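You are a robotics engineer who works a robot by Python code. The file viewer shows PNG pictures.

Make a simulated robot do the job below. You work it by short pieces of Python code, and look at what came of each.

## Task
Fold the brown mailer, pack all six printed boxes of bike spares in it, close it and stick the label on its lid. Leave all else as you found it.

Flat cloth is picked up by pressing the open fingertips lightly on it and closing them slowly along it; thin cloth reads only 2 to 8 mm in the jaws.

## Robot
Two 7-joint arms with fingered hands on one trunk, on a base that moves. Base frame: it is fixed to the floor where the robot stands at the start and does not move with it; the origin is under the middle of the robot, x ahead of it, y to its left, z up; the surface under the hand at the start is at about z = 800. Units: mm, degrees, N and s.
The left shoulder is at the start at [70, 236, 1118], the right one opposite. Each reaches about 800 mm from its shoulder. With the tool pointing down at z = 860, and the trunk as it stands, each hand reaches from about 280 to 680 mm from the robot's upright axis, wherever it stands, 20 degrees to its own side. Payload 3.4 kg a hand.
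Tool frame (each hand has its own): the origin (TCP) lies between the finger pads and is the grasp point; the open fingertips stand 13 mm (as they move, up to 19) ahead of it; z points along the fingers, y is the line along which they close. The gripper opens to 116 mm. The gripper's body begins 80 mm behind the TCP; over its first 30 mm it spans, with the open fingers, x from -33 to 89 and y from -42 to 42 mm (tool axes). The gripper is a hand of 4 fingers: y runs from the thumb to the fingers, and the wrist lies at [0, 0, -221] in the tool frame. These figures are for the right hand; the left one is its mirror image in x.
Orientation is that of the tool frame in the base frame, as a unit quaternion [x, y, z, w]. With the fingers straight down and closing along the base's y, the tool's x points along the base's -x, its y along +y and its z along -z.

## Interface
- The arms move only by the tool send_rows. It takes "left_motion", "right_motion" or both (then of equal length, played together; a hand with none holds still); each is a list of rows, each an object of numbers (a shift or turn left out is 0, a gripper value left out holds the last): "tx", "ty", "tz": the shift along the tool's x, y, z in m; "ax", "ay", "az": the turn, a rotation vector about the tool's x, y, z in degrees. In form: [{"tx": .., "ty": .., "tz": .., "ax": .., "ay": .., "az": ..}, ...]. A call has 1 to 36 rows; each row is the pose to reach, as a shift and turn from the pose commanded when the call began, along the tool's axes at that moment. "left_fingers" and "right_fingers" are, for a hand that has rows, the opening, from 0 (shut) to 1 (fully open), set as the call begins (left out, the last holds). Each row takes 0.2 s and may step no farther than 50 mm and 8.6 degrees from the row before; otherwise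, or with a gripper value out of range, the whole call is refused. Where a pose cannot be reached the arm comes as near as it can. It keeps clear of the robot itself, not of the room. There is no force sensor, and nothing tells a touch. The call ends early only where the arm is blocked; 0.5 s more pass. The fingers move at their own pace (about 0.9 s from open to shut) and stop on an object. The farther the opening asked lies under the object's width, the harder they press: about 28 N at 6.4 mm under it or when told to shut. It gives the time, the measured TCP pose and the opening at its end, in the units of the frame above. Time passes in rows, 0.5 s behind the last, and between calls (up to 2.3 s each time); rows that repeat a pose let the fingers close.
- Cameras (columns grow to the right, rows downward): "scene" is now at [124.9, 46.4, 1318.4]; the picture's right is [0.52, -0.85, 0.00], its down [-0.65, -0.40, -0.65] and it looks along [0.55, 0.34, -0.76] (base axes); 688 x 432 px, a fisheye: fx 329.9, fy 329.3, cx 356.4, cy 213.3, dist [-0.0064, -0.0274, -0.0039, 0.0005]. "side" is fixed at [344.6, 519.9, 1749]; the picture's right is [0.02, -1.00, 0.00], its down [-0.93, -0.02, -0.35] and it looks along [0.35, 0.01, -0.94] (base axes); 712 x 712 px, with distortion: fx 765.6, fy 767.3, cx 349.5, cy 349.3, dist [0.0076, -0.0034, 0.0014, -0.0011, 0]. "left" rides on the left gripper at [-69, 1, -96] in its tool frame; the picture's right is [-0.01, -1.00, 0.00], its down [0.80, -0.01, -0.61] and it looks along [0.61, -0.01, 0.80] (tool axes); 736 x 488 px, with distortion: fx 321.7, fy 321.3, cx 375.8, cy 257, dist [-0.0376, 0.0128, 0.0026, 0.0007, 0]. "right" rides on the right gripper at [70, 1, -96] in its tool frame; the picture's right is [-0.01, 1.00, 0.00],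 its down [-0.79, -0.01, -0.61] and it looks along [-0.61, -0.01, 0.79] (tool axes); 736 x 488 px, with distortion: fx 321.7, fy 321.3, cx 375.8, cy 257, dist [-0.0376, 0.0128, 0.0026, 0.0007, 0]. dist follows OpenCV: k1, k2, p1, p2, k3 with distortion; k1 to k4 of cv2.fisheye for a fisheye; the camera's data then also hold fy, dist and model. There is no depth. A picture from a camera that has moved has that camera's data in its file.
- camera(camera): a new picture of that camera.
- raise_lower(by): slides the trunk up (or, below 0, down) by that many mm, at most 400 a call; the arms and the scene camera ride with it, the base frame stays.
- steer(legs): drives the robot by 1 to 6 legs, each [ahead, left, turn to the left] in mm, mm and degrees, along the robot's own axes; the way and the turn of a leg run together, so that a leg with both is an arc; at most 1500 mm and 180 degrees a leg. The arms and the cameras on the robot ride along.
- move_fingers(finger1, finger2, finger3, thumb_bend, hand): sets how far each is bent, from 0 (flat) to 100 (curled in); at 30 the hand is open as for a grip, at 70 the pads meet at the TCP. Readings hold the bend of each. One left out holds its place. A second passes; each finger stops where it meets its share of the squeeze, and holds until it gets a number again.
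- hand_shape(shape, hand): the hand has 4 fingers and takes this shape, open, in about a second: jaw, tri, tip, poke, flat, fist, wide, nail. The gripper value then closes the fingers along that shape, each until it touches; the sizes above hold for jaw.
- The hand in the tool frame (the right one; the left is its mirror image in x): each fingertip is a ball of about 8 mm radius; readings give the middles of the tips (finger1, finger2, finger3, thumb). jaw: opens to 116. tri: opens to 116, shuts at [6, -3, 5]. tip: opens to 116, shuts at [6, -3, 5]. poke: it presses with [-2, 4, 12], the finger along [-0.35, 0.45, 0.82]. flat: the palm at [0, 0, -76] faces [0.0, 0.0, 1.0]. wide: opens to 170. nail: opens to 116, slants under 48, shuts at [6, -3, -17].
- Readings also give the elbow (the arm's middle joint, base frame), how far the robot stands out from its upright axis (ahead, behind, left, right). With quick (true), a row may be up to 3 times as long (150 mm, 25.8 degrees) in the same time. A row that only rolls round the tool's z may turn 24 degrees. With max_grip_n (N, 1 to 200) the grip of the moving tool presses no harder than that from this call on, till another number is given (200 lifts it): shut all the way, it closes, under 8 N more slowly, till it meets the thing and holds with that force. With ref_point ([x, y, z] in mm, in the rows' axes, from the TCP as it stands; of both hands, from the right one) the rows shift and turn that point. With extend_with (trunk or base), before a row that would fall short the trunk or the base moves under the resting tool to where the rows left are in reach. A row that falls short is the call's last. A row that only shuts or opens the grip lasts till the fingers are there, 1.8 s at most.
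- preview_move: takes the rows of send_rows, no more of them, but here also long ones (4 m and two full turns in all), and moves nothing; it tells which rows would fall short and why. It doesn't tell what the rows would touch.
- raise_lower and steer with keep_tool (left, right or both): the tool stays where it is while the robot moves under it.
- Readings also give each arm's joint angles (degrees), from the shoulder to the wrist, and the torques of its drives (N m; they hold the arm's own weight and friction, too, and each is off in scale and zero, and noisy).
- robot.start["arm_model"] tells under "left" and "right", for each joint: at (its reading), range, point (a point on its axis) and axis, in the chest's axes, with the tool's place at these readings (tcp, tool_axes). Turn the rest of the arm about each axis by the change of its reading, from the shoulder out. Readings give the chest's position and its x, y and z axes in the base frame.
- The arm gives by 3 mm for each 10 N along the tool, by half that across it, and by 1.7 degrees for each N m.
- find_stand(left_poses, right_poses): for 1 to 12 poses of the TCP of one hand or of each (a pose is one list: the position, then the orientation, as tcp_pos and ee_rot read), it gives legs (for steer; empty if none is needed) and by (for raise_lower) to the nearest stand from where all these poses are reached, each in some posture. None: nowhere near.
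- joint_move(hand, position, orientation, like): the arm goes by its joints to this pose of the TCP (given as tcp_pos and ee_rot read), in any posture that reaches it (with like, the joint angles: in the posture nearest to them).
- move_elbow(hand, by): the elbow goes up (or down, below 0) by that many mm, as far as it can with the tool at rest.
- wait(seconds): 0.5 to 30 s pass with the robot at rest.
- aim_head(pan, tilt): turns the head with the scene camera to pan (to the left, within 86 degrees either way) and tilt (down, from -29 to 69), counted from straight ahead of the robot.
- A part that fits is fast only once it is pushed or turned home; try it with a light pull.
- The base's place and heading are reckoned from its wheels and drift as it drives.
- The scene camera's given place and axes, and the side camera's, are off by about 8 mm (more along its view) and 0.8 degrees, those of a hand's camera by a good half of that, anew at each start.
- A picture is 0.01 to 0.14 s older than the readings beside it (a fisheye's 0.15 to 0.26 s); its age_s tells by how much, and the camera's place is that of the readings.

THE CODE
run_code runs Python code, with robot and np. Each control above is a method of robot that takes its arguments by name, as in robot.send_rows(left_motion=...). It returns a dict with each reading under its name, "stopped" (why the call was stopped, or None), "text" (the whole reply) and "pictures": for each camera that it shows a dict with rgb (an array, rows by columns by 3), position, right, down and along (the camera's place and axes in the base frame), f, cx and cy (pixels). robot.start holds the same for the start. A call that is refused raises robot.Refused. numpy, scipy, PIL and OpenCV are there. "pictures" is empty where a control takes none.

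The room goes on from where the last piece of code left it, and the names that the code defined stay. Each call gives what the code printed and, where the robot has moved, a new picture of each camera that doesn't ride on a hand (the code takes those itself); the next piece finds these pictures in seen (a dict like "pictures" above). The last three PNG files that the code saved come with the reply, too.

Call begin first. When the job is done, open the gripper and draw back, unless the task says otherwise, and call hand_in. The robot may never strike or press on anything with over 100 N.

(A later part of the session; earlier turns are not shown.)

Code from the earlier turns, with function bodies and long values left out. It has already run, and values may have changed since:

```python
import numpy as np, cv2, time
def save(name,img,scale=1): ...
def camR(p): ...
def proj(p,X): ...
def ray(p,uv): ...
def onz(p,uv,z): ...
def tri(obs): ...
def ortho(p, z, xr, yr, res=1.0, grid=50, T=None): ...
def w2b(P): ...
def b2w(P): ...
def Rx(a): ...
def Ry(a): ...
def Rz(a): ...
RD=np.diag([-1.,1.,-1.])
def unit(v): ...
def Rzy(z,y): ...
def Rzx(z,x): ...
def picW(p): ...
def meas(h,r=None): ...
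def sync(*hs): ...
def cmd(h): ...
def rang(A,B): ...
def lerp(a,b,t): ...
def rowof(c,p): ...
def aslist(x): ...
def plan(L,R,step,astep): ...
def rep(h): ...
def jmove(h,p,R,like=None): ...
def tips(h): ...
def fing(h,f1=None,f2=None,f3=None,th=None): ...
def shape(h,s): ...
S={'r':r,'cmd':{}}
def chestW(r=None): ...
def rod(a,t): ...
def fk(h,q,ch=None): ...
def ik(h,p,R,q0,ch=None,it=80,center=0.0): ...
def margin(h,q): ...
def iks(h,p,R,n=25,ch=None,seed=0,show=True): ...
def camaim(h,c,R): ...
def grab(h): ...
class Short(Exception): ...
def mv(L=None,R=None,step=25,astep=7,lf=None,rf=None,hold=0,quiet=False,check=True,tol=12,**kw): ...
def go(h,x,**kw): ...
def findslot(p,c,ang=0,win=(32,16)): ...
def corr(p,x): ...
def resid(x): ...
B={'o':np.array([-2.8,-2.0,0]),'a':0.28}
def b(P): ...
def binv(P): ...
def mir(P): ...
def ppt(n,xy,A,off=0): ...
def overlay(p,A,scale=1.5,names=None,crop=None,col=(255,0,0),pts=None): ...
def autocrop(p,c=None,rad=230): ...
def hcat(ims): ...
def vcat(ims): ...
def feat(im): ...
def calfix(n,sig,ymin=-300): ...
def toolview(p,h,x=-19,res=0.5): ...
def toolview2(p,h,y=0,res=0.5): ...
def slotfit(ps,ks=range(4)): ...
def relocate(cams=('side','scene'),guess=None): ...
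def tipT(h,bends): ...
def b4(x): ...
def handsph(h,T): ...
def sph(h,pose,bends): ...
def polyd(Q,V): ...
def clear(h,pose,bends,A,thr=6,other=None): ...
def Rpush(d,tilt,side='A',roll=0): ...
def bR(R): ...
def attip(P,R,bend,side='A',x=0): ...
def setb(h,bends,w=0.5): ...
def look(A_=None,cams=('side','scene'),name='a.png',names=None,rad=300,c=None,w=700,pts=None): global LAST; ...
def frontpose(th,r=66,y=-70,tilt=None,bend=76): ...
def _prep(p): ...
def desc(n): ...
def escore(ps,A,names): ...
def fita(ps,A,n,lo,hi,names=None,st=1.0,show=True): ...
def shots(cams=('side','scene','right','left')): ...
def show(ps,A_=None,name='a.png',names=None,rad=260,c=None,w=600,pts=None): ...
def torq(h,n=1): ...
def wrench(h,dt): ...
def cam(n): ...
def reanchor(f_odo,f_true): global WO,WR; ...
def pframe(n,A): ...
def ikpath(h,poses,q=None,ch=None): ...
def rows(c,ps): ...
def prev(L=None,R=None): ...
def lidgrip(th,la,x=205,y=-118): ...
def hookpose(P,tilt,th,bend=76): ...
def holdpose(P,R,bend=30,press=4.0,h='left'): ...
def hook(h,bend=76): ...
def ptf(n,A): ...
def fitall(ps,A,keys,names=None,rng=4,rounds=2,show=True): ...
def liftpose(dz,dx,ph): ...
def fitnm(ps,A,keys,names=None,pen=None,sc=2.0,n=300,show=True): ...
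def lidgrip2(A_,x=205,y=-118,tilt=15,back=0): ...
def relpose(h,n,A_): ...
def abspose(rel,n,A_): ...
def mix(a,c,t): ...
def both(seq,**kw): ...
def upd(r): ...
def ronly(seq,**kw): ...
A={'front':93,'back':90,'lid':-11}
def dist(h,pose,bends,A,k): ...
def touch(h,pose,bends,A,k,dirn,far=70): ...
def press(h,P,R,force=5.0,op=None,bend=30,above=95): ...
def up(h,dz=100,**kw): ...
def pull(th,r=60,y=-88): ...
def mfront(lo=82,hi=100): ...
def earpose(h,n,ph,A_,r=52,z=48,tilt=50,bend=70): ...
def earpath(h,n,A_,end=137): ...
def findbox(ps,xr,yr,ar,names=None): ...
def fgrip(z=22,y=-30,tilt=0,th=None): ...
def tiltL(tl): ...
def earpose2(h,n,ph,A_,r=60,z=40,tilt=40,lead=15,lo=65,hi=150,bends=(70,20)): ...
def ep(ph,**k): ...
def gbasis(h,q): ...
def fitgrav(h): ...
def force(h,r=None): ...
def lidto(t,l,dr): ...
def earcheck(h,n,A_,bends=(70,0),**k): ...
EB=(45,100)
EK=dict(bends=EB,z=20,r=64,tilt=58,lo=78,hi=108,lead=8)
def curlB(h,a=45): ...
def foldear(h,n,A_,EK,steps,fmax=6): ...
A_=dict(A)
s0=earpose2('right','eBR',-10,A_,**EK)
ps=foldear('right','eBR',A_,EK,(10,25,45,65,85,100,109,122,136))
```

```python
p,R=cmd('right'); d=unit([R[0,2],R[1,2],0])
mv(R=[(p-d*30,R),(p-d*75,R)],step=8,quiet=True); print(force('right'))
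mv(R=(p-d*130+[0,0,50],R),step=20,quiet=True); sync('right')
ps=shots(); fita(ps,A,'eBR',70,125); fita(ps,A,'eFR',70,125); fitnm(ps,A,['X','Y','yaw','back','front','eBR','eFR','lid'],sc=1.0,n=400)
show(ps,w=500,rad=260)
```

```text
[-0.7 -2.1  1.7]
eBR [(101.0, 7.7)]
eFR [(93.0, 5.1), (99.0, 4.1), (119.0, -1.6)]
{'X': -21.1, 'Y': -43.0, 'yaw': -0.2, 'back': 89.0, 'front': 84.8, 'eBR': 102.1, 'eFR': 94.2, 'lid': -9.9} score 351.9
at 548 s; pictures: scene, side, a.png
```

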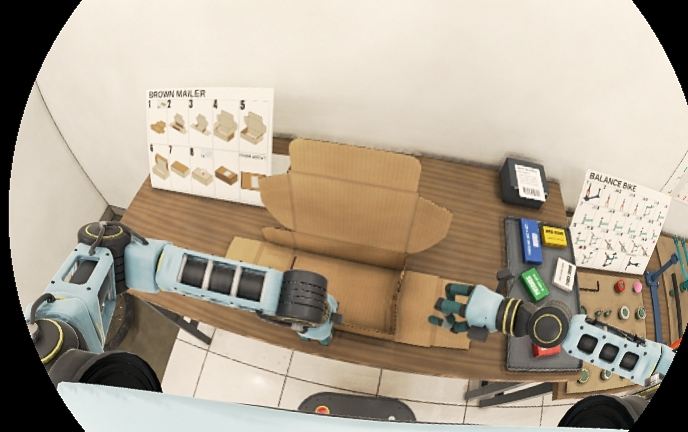

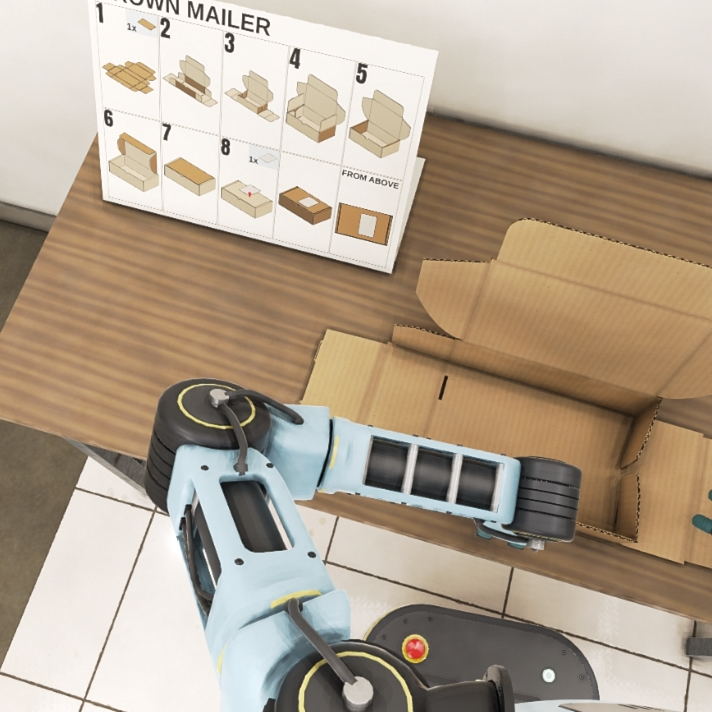

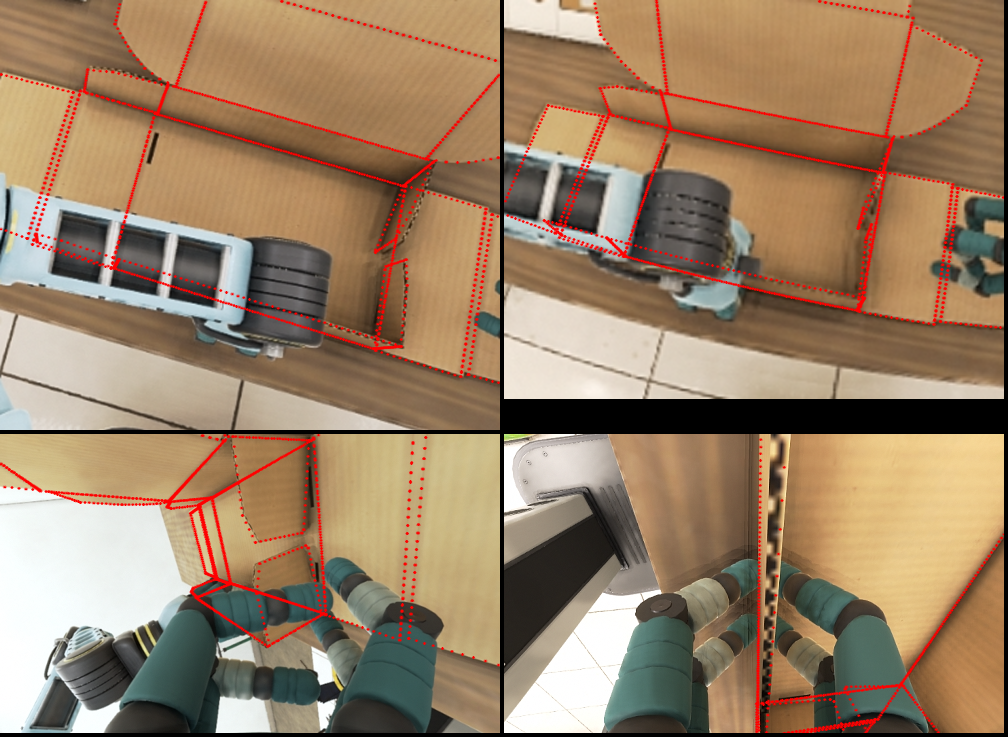

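```python
mv(R=((-20,-300,240),cmd('right')[1]),step=30,quiet=True)
setb('right',(30,30),1.2); shape('right','jaw')
tg=((-50,-260,220),Rz(120)@RD)
q,e,a,_=ik('right',np.array(tg[0],float),tg[1],[95,55,-100,125,-90,82,50]); print(q,e,a)
jmove('right',*tg,like=q)
mv(L=cmd('left'),lf=0.35,hold=3,quiet=True); up('left',100); mv(L=((-70,170,170),Rz(45)@RD),step=30,quiet=True)
ps=shots(); f=slotfit(ps)
if f: B['o'],B['a']=f
fita(ps,A,'front',82,100,['front','eFL','eFR']); fitnm(ps,A,['X','Y','yaw','back','front','eBR','eFR','lid','eFL','eBL'],sc=1.0,n=400)
g=fgrip(22,-35)
mv(R=[(g[0]+[0,0,85],g[1])],step=25,quiet=True,rf=0.3,hold=1); sync('right')
mv(R=[(g[0]+[0,0,85],g[1]),g],step=15,quiet=True); mv(R=g,rf=0,hold=3); print(force('right'))
ps=shots(); fitnm(ps,A,['X','Y','yaw','front'],sc=1.0,n=200); show(ps,w=450,rad=300)
```

```text
[  95.21   52.85 -100.84  132.82  -92.22   83.1    56.14] 1.0587615146335288e-07 5.6019089829239226e-08
right pos [ -48.3 -259.5  219.2] err [ 1.7  0.5 -0.8] rot err [0.1 0.1 0. ] open 115.4 bend [30.0, 30.0, 30.0, 27.0] q [94, 54, -98, 134, -92, 84, 56]
slots 6 o [-19.39 -43.58] a 0.48 rms 1.05
front [(85.0, 18.0), (100.0, 1.0)]
{'X': -21.7, 'Y': -42.1, 'yaw': 0.1, 'back': 88.7, 'front': 85.3, 'eBR': 101.9, 'eFR': 95.3, 'lid': -9.2, 'eFL': 1.2, 'eBL': 1.0} score 433.0
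right pos [-101.9  -75.7   21.6] err [ 2.6  1.6 -0.4] rot err [ 0.2 -0.1 -0.3] open 1.8 bend [71.0, 71.0, 71.0, 74.0] q [68, 8, -111, 98, -116, 71, 105]
[ 0.2 -0.4 -1.3]
{'X': -21.4, 'Y': -42.0, 'yaw': 0.2, 'front': 87.0} score 343.6
at 571 s; pictures: scene, side, a.png
```

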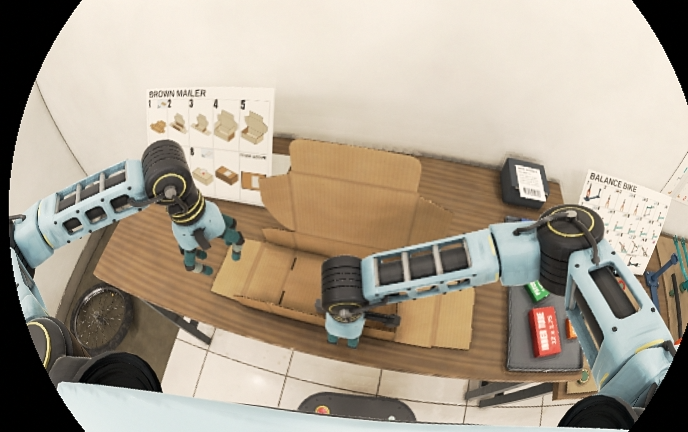

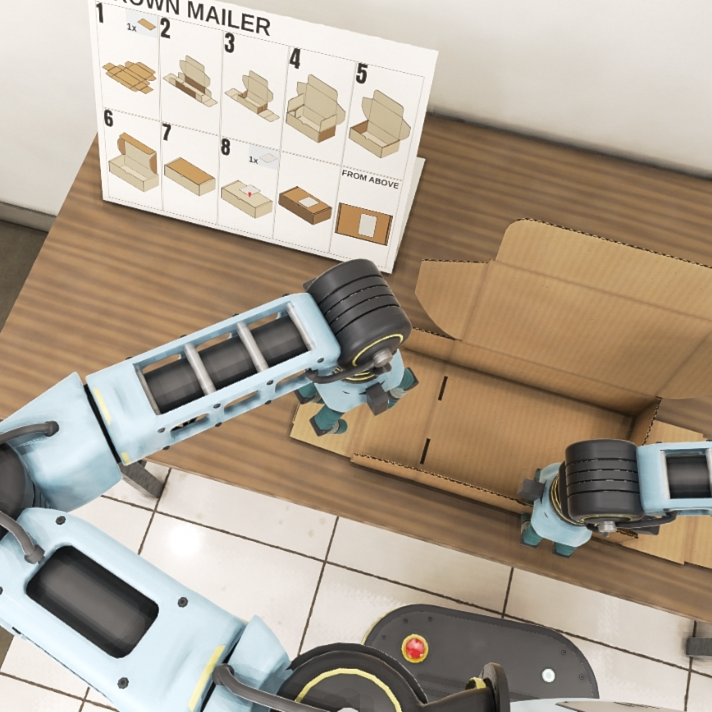

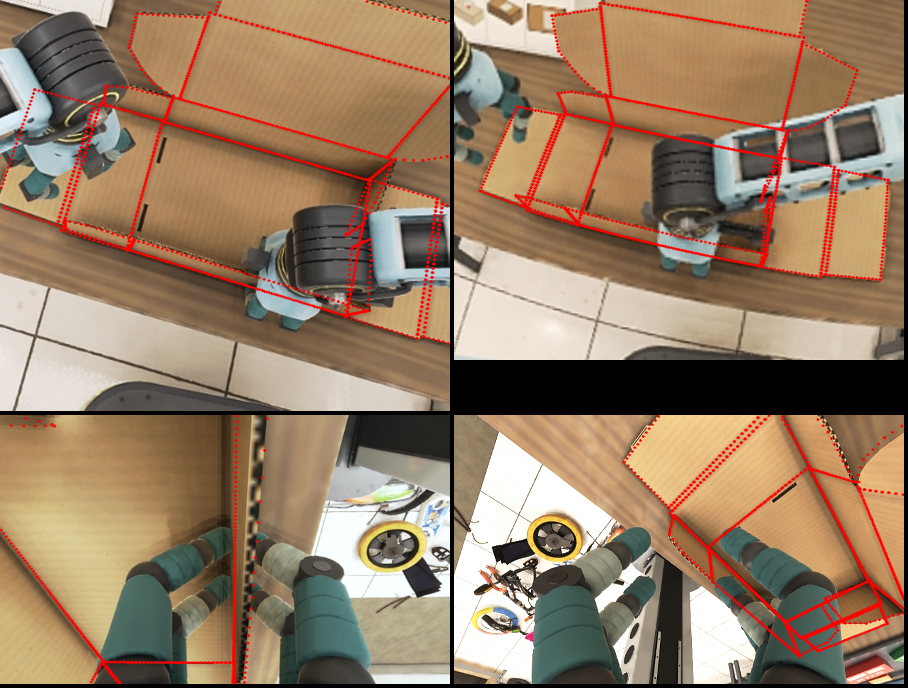

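```python
ps0=cam('side')
c0=onz(ps0,[(393,272),(103,200)],0); d=ray(ps0,[(437,51)])[0]; c1=ps0['position']+d*(c0[0,1]-ps0['position'][1])/d[1]; print(c0,c1)
CARD=dict(x0=c0[0,0],y0=c0[0,1],y1=c0[1,1],xt=c1[0],zt=c1[2])
def dcard(P):
    e=unit([CARD['xt']-CARD['x0'],CARD['zt']]); L=np.hypot(CARD['xt']-CARD['x0'],CARD['zt']); v=np.c_[P[:,0]-CARD['x0'],P[:,2]]
    t=np.clip(v@e,0,L); dxz=np.linalg.norm(v-t[:,None]*e,axis=1); ins=(v@[e[1],-e[0]]>0)&(P[:,2]<CARD['zt']); dxz[ins]=0
    return np.hypot(dxz,np.clip(CARD['y0']-P[:,1],0,None))
def cardclear(h,pose,bends=None):
    P,r_,nm=sph(h,pose,bends); d=dcard(P)-r_; return round(float(d.min())),str(nm[d.argmin()])
A_=dict(A); EKb=dict(bends=EB,z=20,r=63,tilt=58,lo=82,hi=148,lead=10)
earcheck('left','eBL',A_,**EKb); print([cardclear('left',earpose2('left','eBL',ph,A_,**EKb),EB) for ph in (-10,10,40)])
ikpath('left',[earpose2('left','eBL',ph,A_,**EKb) for ph in (-10,70,137)])
A_['eBL']=97; EKf=dict(bends=EB,z=25,r=63,tilt=58,lo=72,hi=100,lead=-10)
earcheck('left','eFL',A_,**EKf)
ikpath('left',[earpose2('left','eFL',ph,A_,**EKf) for ph in (-10,70,137)])
```

```text
[[164.05 183.43   0.  ]
 [150.96 604.83   0.  ]] [258.23 183.43 320.19]
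-6 [113.03 165.01  60.89] ['eBL:d1 -1'] []
10 [ 95.43 166.73  61.3 ] ['eBL:d1 0'] []
25 [ 79.09 163.88  61.67] ['eBL:d1 2'] []
45 [ 59.5  153.72  62.09] ['dL:p3 2', 'eBL:d1 3'] []
70 [ 41.78 132.67  62.43] ['eBL:d1 4'] []
95 [ 41.85 114.14  62.51] ['eBL:d1 4'] []
120 [50.2  98.19 62.32] ['eBL:d1 4'] []
137 [59.42 90.07 62.05] ['eBL:d1 4'] []
[(-2, 'cam'), (19, 'cam'), (49, 'cam')]
   q [60, 17, -77, 3, -47, 96, -130] m 1 err 20.5 0.7 elbow [-130.  172.  338.] wrist [104. 300. 191.]
   q [58, -22, -89, 3, -63, 114, -171] m 1 err 269.7 81.6 elbow [-140.  -14.  340.] wrist [113. -89. 188.]
   q [71, -22, -83, 3, -57, 114, -171] m 1 err 272.1 142.2 elbow [-114.  -11.  395.] wrist [167. -83. 302.]
-6 [-109.83  162.53   65.67] ['eFL:d3 -1'] []
10 [-92.25 164.26  66.58] ['eFL:d0 1'] []
25 [-75.93 161.41  67.4 ] ['eFL:d0 2'] []
45 [-56.35 151.25  68.33] ['eFL:d0 4'] []
70 [-38.65 130.2   69.09] ['eFL:d0 4'] []
95 [  1.22 110.29  69.28] ['eFL:d1 4', 'eBL:t0 5'] []
120 [-8.76 78.46 68.85] ['dL:cam -8', 'eFL:d1 4', 'eBL:d0 -8'] []
137 [-18.4   62.34  68.25] ['dL:cam 1', 'eFL:d1 3', 'eBL:d0 -10'] []
   q [50, 86, -108, 107, -11, 36, -137] m 35 err 0.0 0.0 elbow [-358.  364.  431.] wrist [-194.  297.  183.]
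   q [34, 75, -81, 102, -28, 35, -115] m 42 err 0.0 0.0 elbow [-328.  354.  390.] wrist [-119.  267.  187.]
   q [41, 53, -74, 85, -52, 62, -105] m 53 err 0.0 0.0 elbow [-255.  307.  333.] wrist [ -8. 205. 186.]
at 571 s; pictures: none, as the robot has not moved
```

```python
def movebox(h,X,Y,yaw,step=5):
    p,R=cmd(h); pb=binv(p); Rb=Rz(-B['a'])@R
    B['o'],B['a']=np.array([X,Y,0.]),yaw
    go(h,(b(pb),bR(Rb)),step=step,astep=2,quiet=True)
    ps=shots(); f=slotfit(ps)
    if f and abs(f[1]-yaw)<6: B['o'],B['a']=f
    fitnm(ps,A,['X','Y','yaw','back','front'],sc=1.0,n=300); return ps
ps=movebox('right',-38,-58,16)
A_=dict(A); EKb=dict(bends=EB,z=20,r=63,tilt=58,lo=82,hi=135,lead=5)
print([cardclear('left',earpose2('left','eBL',ph,A_,**EKb),EB) for ph in (-10,10,40)])
ikpath('left',[earpose2('left','eBL',ph,A_,**EKb) for ph in (-10,70,100,137)])
earcheck('left','eBL',A_,**EKb)
show(ps[:2],w=450,rad=300)
```

```text
slots 4 o [-36.44 -59.15] a 14.87 rms 1.02
{'X': -36.9, 'Y': -57.4, 'yaw': 15.2, 'back': 89.1, 'front': 85.6} score 338.8
[(81, 'cam'), (102, 'cam'), (129, 'cam')]
   q [46, 54, -78, 64, -36, 65, -114] m 50 err 0.0 0.0 elbow [-245.  310.  346.] wrist [ 10. 318. 178.]
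   q [32, 64, -69, 88, -43, 52, -108] m 56 err 0.0 0.0 elbow [-298.  333.  351.] wrist [-55. 268. 179.]
   q [17, 69, -62, 105, -42, 21, -98] m 39 err 0.0 0.0 elbow [-337.  341.  356.] wrist [-119.  221.  179.]
   q [28, 63, -86, 120, -36, -30, -91] m 24 err 0.0 0.0 elbow [-312.  328.  336.] wrist [-183.  100.  179.]
-6 [112.86 165.01  60.95] ['eBL:d1 -1'] []
10 [ 95.26 166.73  61.21] ['eBL:d1 0'] []
25 [ 78.92 163.88  61.44] ['eBL:d1 2'] []
45 [ 59.32 153.72  61.71] ['dL:p3 2', 'eBL:d1 3'] []
70 [ 41.6  132.67  61.92] ['eBL:d1 4'] []
95 [ 40.38 112.16  61.98] ['eBL:d1 4'] []
120 [49.69 95.85 61.86] ['eBL:d1 4'] []
137 [32.92 57.56 61.68] ['eBL:d0 4'] []
at 573 s; pictures: scene, side, a.png
```

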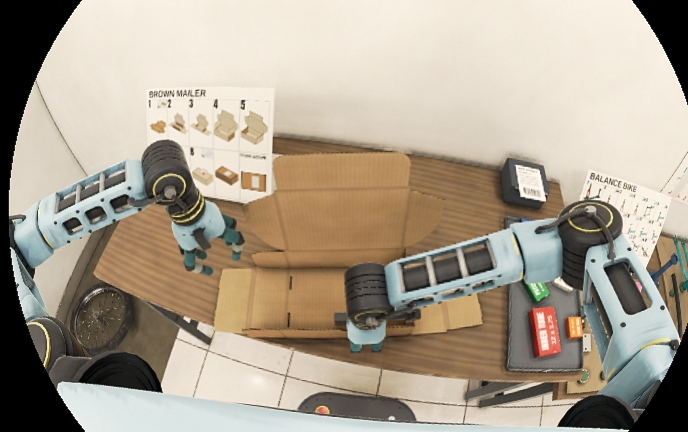

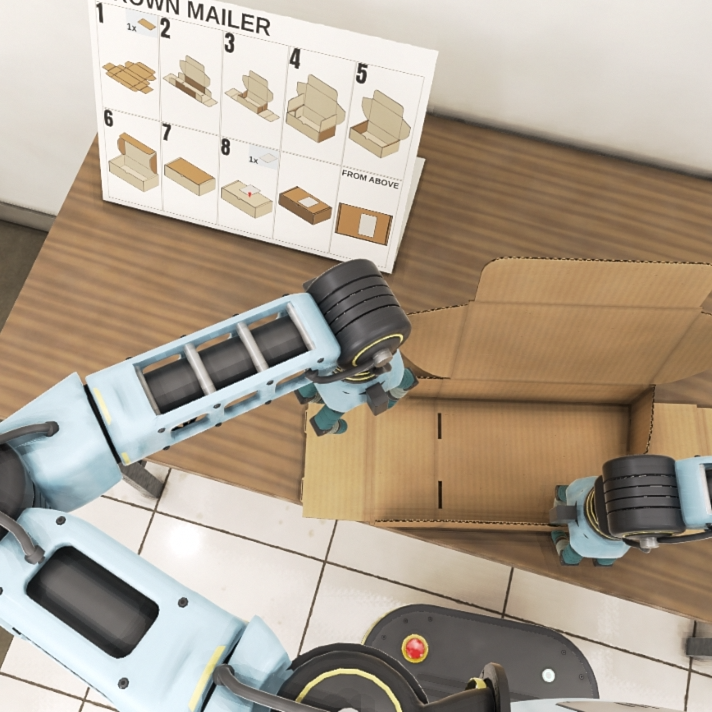

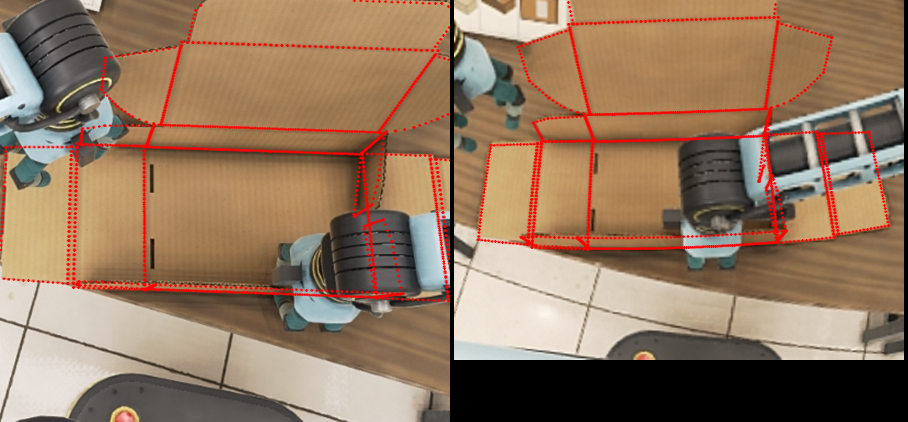

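```python
EKb=dict(bends=EB,z=20,r=63,tilt=58,lo=82,hi=108,lead=-3)
def bv(v): return Rz(B['a'])@np.asarray(v,float)
s0=earpose2('left','eBL',-10,A_,**EKb)
mv(L=[((-60,230,150),bR(Rpush((0,-1),30)))],step=30,quiet=True); curlB('left')
mv(L=[(s0[0]+bv([0,85,55]),s0[1])],step=25,quiet=True); sync('left'); mv(L=[(s0[0]+bv([0,45,8]),s0[1]),s0],step=15)
ps=foldear('left','eBL',A_,EKb,(10,25,45,65,80,84,100,120,133))
show(ps,w=450,rad=260,name='b.png')
p,R=cmd('left'); d=unit([R[0,2],R[1,2],0])
mv(L=[(p-d*30,R),(p-d*75,R)],step=8,quiet=True); mv(L=(p-d*125+bv([15,10,65]),R),step=20,quiet=True); sync('left')
ps=shots(); fita(ps,A,'eBL',70,125); fitnm(ps,A,['X','Y','yaw','back','front','eBL','eFL'],sc=1.0,n=400)
show(ps,w=450,rad=260)
```

```text
[45.0, 45.0, 100.0, 100.0] [[-18.7, 44.1, 4.8], [19.3, 44.2, 5.1], [18.8, 21.2, -42.2], [-19.5, 23.9, -21.4]]
left pos [ 32.6 132.3  60.3] err [-0.7  1.  -0.6] rot err [ 0.2 -0.4 -0.1] open 17.8 bend [45.0, 45.0, 100.0, 100.0] q [53, 55, -90, 65, -29, 62, -117]
10 F [-3.1  2.3  1.3] {'X': -40.3, 'Y': -60.2, 'yaw': 16.9, 'back': 88.7, 'eBL': 9.0} score 333.5
25 F [-2.5  1.7  1. ] {'X': -37.7, 'Y': -58.9, 'yaw': 17.9, 'back': 90.6, 'eBL': 22.0} score 336.5
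45 F [-2.9  2.5  2.1] {'X': -38.5, 'Y': -56.5, 'yaw': 17.6, 'back': 90.6, 'eBL': 44.1} score 339.3
65 F [-2.   2.   1.9] {'X': -37.8, 'Y': -58.1, 'yaw': 17.2, 'back': 90.3, 'eBL': 67.7} score 347.2
80 F [-0.8  2.3  2.2] {'X': -37.3, 'Y': -57.6, 'yaw': 16.8, 'back': 89.6, 'eBL': 81.0} score 313.6
84 F [-1.6  2.6  2.4] {'X': -39.5, 'Y': -57.6, 'yaw': 16.8, 'back': 90.2, 'eBL': 90.3} score 329.9
100 F [-1.6  3.7  4.2] {'X': -38.9, 'Y': -58.9, 'yaw': 16.7, 'back': 90.2, 'eBL': 103.3} score 362.8
120 F [0.3 1.3 4.5] {'X': -38.8, 'Y': -58.9, 'yaw': 16.5, 'back': 90.2, 'eBL': 121.4} score 332.2
133 F [1.6 1.5 3.5] {'X': -38.4, 'Y': -59.5, 'yaw': 15.9, 'back': 89.5, 'eBL': 134.8} score 327.0
eBL [(94.0, 5.8), (124.0, -4.5)]
{'X': -38.4, 'Y': -58.7, 'yaw': 16.4, 'back': 89.8, 'front': 86.4, 'eBL': 93.9, 'eFL': 0.5} score 379.2
at 609 s; pictures: scene, side, b.png, a.png
```

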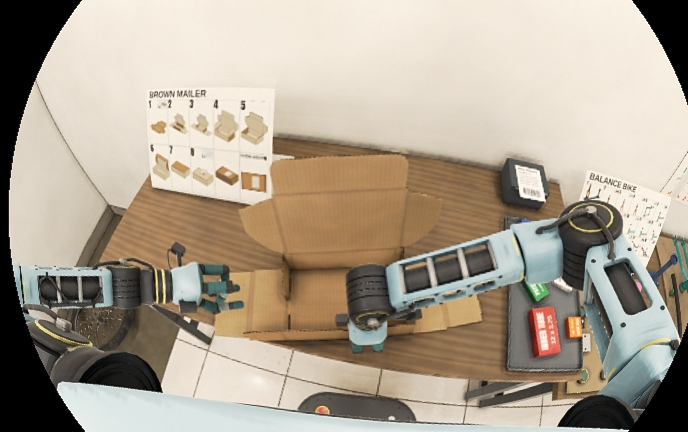

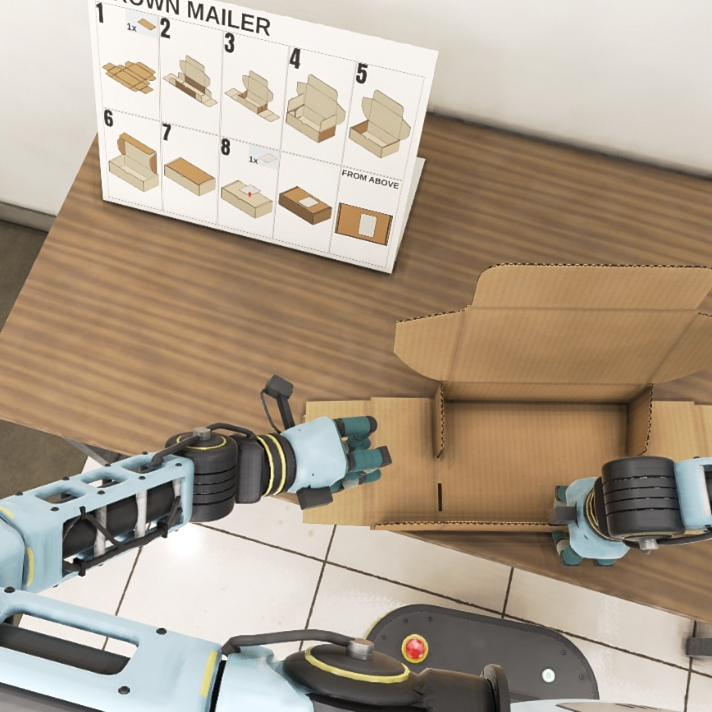

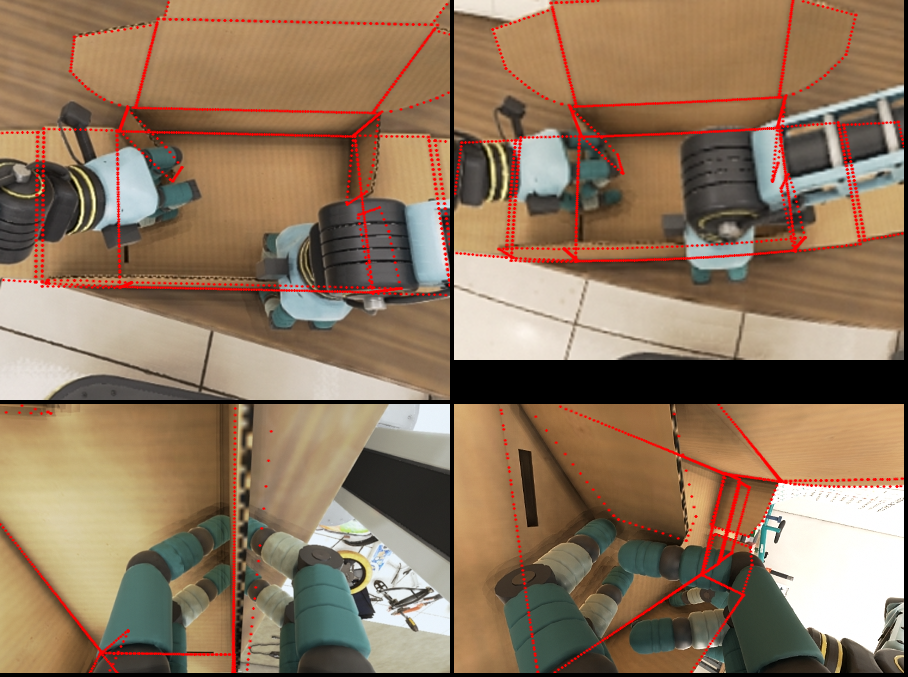

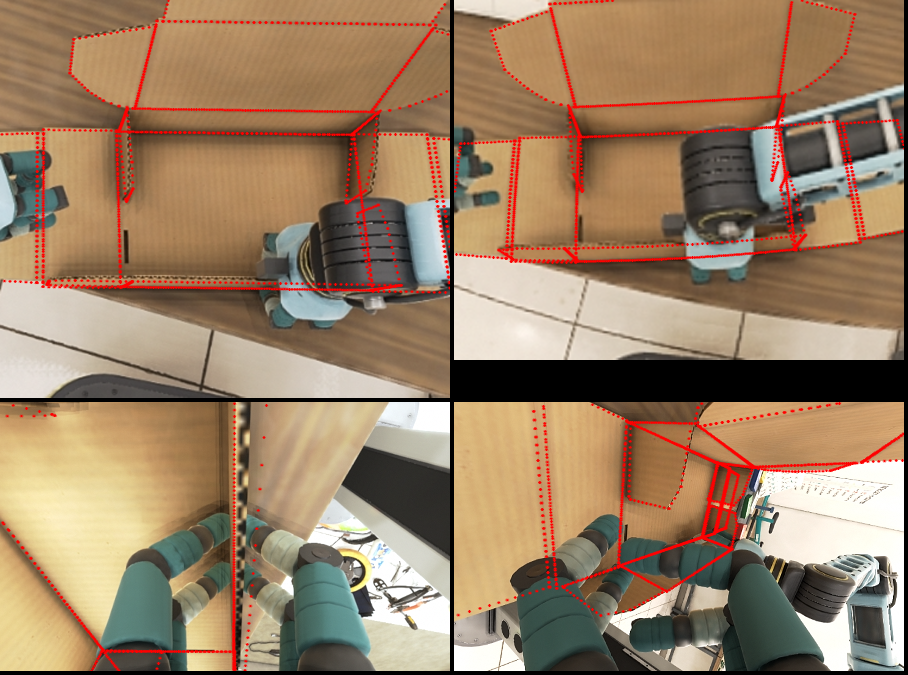

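```python
fitgrav('left'); fitgrav('right')
ps=movebox('right',-22,-48,1)
A_=dict(A); EKf=dict(bends=EB,z=25,r=63,tilt=58,lo=75,hi=86,lead=-3)
earcheck('left','eFL',A_,**EKf)
s0=earpose2('left','eFL',-10,A_,**EKf)
mv(L=[(s0[0]+bv([0,70,50]),s0[1])],step=25,quiet=True); sync('left'); mv(L=[(s0[0]+bv([0,45,8]),s0[1]),s0],step=15)
ps=foldear('left','eFL',A_,EKf,(10,25,45,62,73,77,95,115,134))
show(ps,w=450,rad=260,name='b.png')
p,R=cmd('left'); d=unit([R[0,2],R[1,2],0])
mv(L=[(p-d*30,R),(p-d*75,R)],step=8,quiet=True); mv(L=(p-d*125+bv([15,10,65]),R),step=20,quiet=True); sync('left')
ps=shots(); fita(ps,A,'eFL',70,125); fita(ps,A,'eBL',70,125); fitnm(ps,A,['X','Y','yaw','back','front','eBL','eFL'],sc=1.0,n=400)
show(ps,w=450,rad=260)
```

```text
left 39 median abs [0.28 0.31 0.15 0.18 0.05 0.07 0.03]
right 72 median abs [0.37 0.36 0.16 0.2  0.06 0.05 0.03]
slots 2 o [-26.55 -48.19] a 0.00 rms 0.52
{'X': -21.7, 'Y': -44.4, 'yaw': 1.3, 'back': 90.1, 'front': 78.2} score 335.5
-6 [-114.75  163.18   64.18] ['eFL:d3 -7'] []
10 [-97.5  164.96  67.75] ['eFL:d3 -4'] []
25 [-81.46 162.14  70.95] ['eFL:d3 -2'] []
45 [-62.21 151.98  74.6 ] ['eFL:d3 1'] []
70 [-44.81 130.89  77.58] ['eFL:d0 4'] []
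95 [ -4.13 109.94  78.31] ['eFL:d1 4', 'eBL:t0 1'] []
120 [-8.74 82.87 76.64] ['eFL:d1 3', 'eBL:d0 -9'] []
137 [-18.14  66.78  74.27] ['eFL:d1 2', 'eBL:d0 -3'] []
left pos [-145.2  115.6   60.8] err [-0.8  0.9 -2.5] rot err [0.  0.3 0.1] open 18.9 bend [45.0, 45.0, 100.0, 100.0] q [7, 85, -63, 108, -20, 37, -132]
10 F [0.6 1.5 0.5] {'X': -21.6, 'Y': -44.7, 'yaw': 1.3, 'front': 77.9, 'eFL': 11.0} score 315.4
25 F [0.4 1.3 1.5] {'X': -21.9, 'Y': -46.3, 'yaw': 0.3, 'front': 79.9, 'eFL': 21.4} score 327.0
45 F [1.1 0.1 0.4] {'X': -21.4, 'Y': -46.6, 'yaw': 0.1, 'front': 79.9, 'eFL': 44.7} score 322.1
62 F [ 0.9 -0.3  0.8] {'X': -21.9, 'Y': -48.3, 'yaw': 0.4, 'front': 79.3, 'eFL': 63.2} score 332.2
73 F [-0.2  0.4  1.6] {'X': -21.8, 'Y': -47.4, 'yaw': 0.9, 'front': 78.9, 'eFL': 71.2} score 336.8
77 F [ 1.1 -0.4  0.1] {'X': -22.1, 'Y': -46.7, 'yaw': 0.6, 'front': 79.1, 'eFL': 75.4} score 333.3
95 F [ 0.8 -1.4  0.2] {'X': -22.0, 'Y': -46.8, 'yaw': 0.6, 'front': 80.0, 'eFL': 92.8} score 328.5
115 F [-0.3 -0.6  0.7] {'X': -22.6, 'Y': -46.4, 'yaw': 0.6, 'front': 79.6, 'eFL': 116.9} score 323.4
134 F [ 0.5 -1.5 -0.7] {'X': -22.2, 'Y': -45.2, 'yaw': 1.0, 'front': 78.4, 'eFL': 140.8} score 289.1
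eFL [(93.0, 4.0), (101.0, 1.8), (116.0, 0.2)]
eBL [(79.0, 3.9), (91.0, 3.1), (86.0, 2.9)]
{'X': -21.7, 'Y': -45.1, 'yaw': 1.2, 'back': 88.6, 'front': 78.4, 'eBL': 78.9, 'eFL': 93.7} score 346.7
at 636 s; pictures: scene, side, b.png, a.png
```

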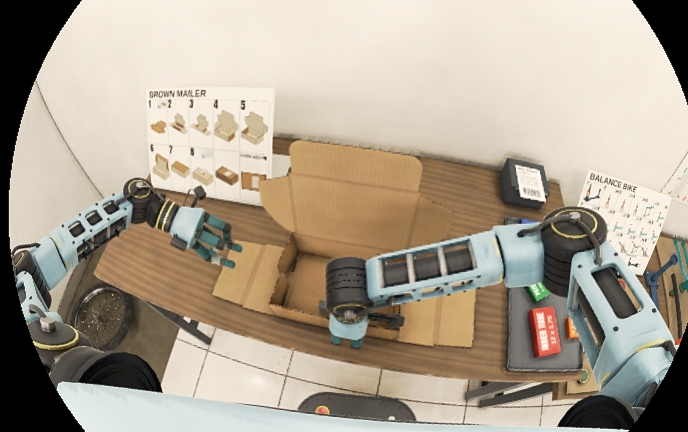

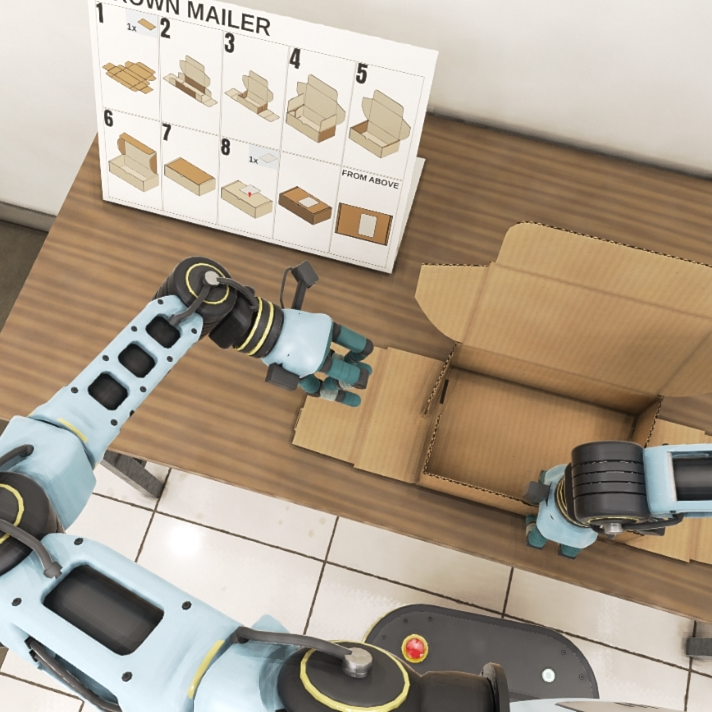

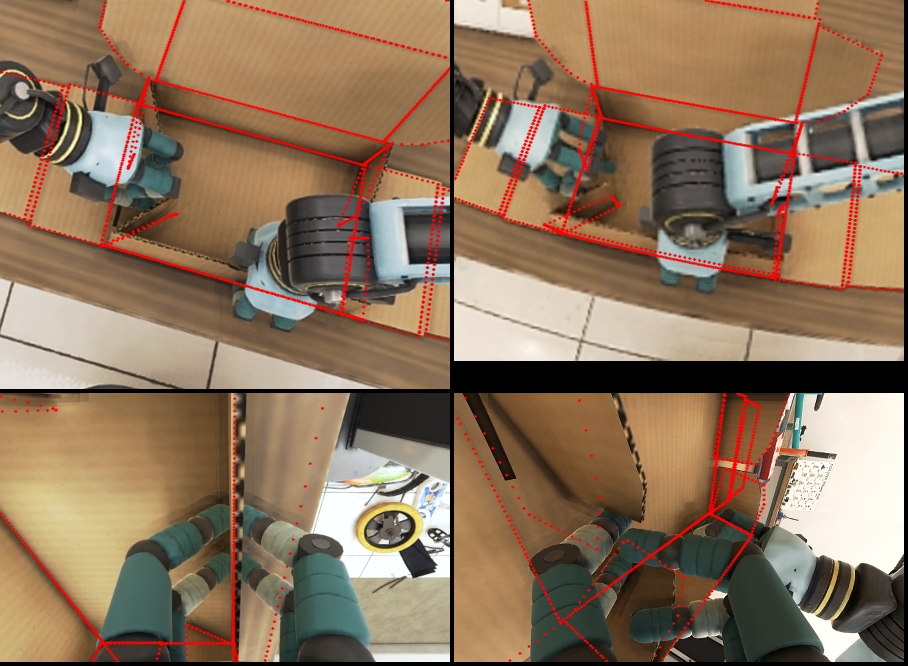

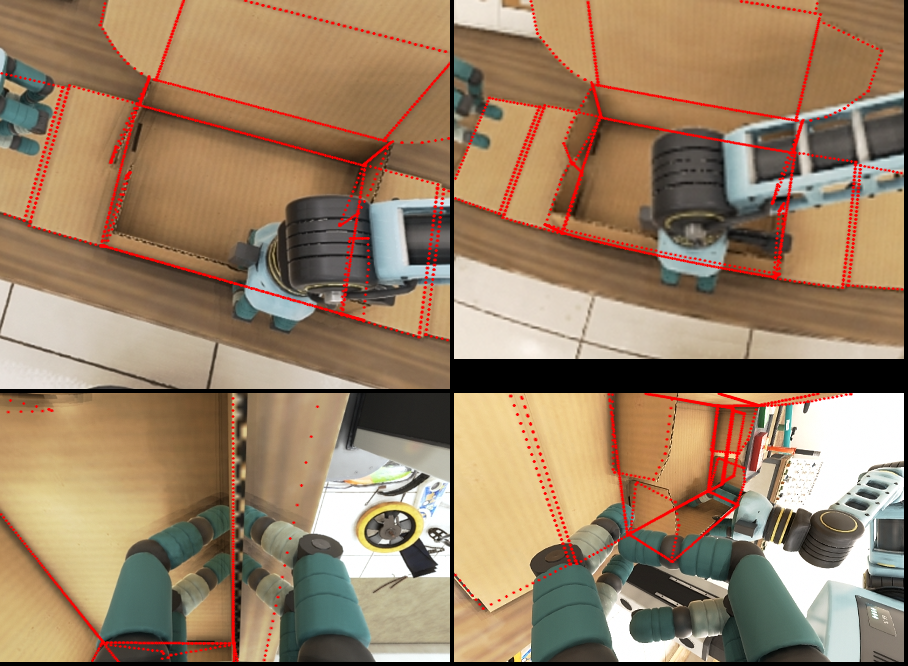

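```python
setb('left',(25,100),0.5); setb('left',(30,30),1.5); shape('left','jaw')
A['front']=88; ps=shots(); fita(ps,A,'front',83,98,['front']); fitnm(ps,A,['X','Y','yaw','back','eBL','eFL'],sc=1.0,n=300)
def earset(h,y,x=-6,z=45,R=None):
    sg=1 if h=='left' else -1
    return (b([x,sg*y,z]),bR(RD if h=='left' else Rz(180)@RD))
g=earset('left',125.3); print(clear('left',g,55,A,thr=10,other=(cmd('right'),None)))
mv(L=[(g[0]+bv([-15,30,75]),g[1])],step=25,quiet=True,lf=0.5); sync('left')
mv(L=[(g[0]+bv([-10,0,60]),g[1]),g],step=15,quiet=True); mv(L=g,lf=0,hold=5,max_grip_n=6); print(force('left'))
upd(robot.wait(seconds=1.5))
mv(L=g,lf=0.3,hold=3,quiet=True); mv(L=(g[0]+bv([-15,0,65]),g[1]),step=15,quiet=True); mv(L=cmd('left'),lf=1,hold=3,quiet=True)
ps=shots(); fita(ps,A,'eFL',80,105); fita(ps,A,'eBL',80,105); fitnm(ps,A,['X','Y','yaw','back','eBL','eFL'],sc=1.0,n=300)
show(ps,w=560,rad=260)
```

```text
front [(91.0, 10.4), (97.0, -2.9)]
{'X': -21.7, 'Y': -45.3, 'yaw': 1.3, 'back': 88.8, 'eBL': 78.9, 'eFL': 93.7} score 362.0
['lid:cam 10', 'eBL:t0 7', 'dL:cam 9']
left pos [-30.8  80.7  44.3] err [-0.2  0.9 -0.7] rot err [-0.1 -0.1 -0.3] open 1.1 bend [71.0, 70.0, 70.0, 69.0] q [48, 50, -78, 109, -122, 79, -36]
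[ 0.4 -0.   1.1]
eFL [(91.0, 5.5)]
eBL [(89.0, 5.6), (83.0, -0.0), (104.0, -0.7)]
{'X': -22.0, 'Y': -45.8, 'yaw': 1.7, 'back': 88.8, 'eBL': 88.9, 'eFL': 91.2} score 295.2
at 657 s; pictures: scene, side, a.png
```

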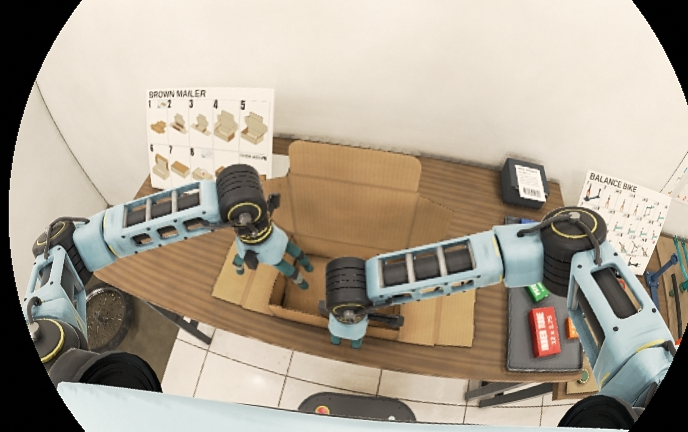

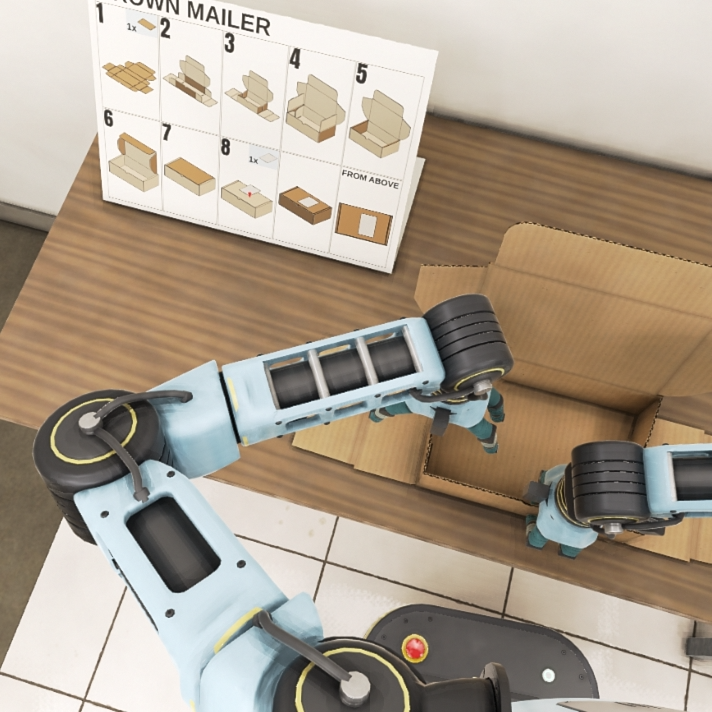

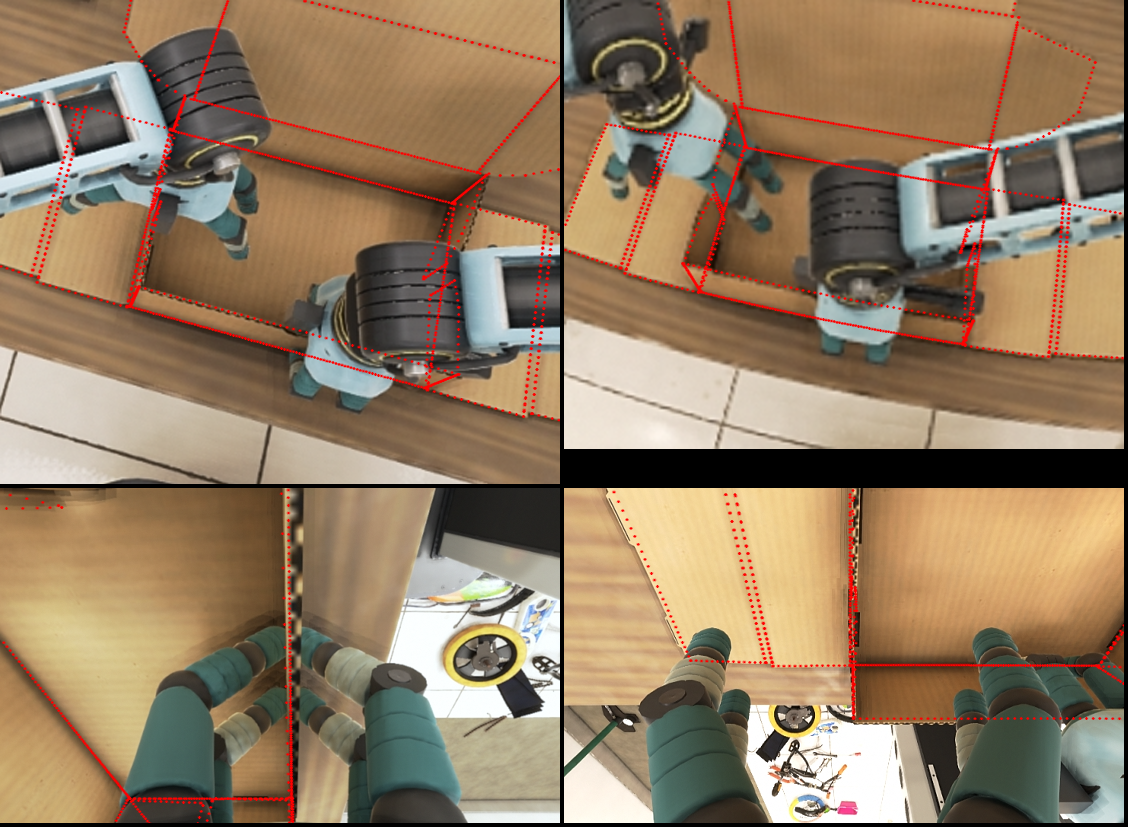

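```python
import inspect, os
ps=shots(); show(ps); print(A,B); save('b.png',ps[0]['rgb'])
print(S['r']['text'] if 'text' in S['r'] else S['r'].keys())
```

```text
{'front': 91.0, 'back': 88.7558504991548, 'lid': -9.198849409651423, 'dR': 1.117125613548476, 'dL': -0.6242607769226105, 'tuck': 0.10778309475295672, 'eFR': 95.29521143895775, 'eFL': 91.24444789930709, 'sR': 0.6452976043216567, 'pitch': 0, 'eBR': 101.92632707472828, 'eBL': 88.90303443408945} {'o': array([-22.  , -45.79,   0.  ]), 'a': 1.677927191585034}
time_s: 656.5
left_tcp_pos: [582.9, 425.1, 909.3]
left_ee_rot: [0.126, 0.992, -0.001, 0.001]
left_opening: 114.8
left_shape: jaw
left_bend: [30.0, 30.0, 30.0, 30.0]
left_fingertips: [[-19.4, 65.7, 5.2], [19.3, 66.0, 3.8], [18.2, -66.0, 4.8], [-18.9, -65.6, 5.0]]
left_joint angles: [51.7, 55.0, -74.0, 119.8, -116.6, 86.5, -32.7]
left_joint torques: [9.85, 2.21, 5.92, 2.43, -0.18, -0.15, -0.08]
left_elbow: [461.6, 702.3, 1166.1]
right_tcp_pos: [483.4, 283.0, 823.4]
right_ee_rot: [-0.61, 0.792, 0.0, 0.001]
right_opening: 1.5
right_shape: jaw
right_bend: [71.0, 71.0, 71.0, 73.0]
right_fingertips: [[18.8, 6.2, 4.2], [-19.4, 6.3, 2.9], [-18.6, -5.8, 4.0], [18.3, -5.4, 2.8]]
right_joint angles: [67.7, 8.7, -111.0, 98.5, -117.1, 70.9, 104.3]
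right_joint torques: [9.22, -1.76, 6.11, 0.7, -0.05, 0.15, -0.11]
right_elbow: [453.6, 0.1, 1154.0]
left joints allow a turn about the tool's z of: [140.0, -230.0]
trunk travel left (down, up): [-775.0, 165.0]
robot x, y, heading: [172.6, 298.6, -9.4]
stands out: [477.0, 263.0, 513.0, 309.0]
chest position: [179.4, 299.4, 1268.9]
chest axes: [[0.9872, -0.1596, -0.0025], [0.1596, 0.9872, -0.001], [0.0026, 0.0006, 1.0]]
head pan, tilt: [6.1, 54.0]
at 657 s; pictures: a.png, b.png
```

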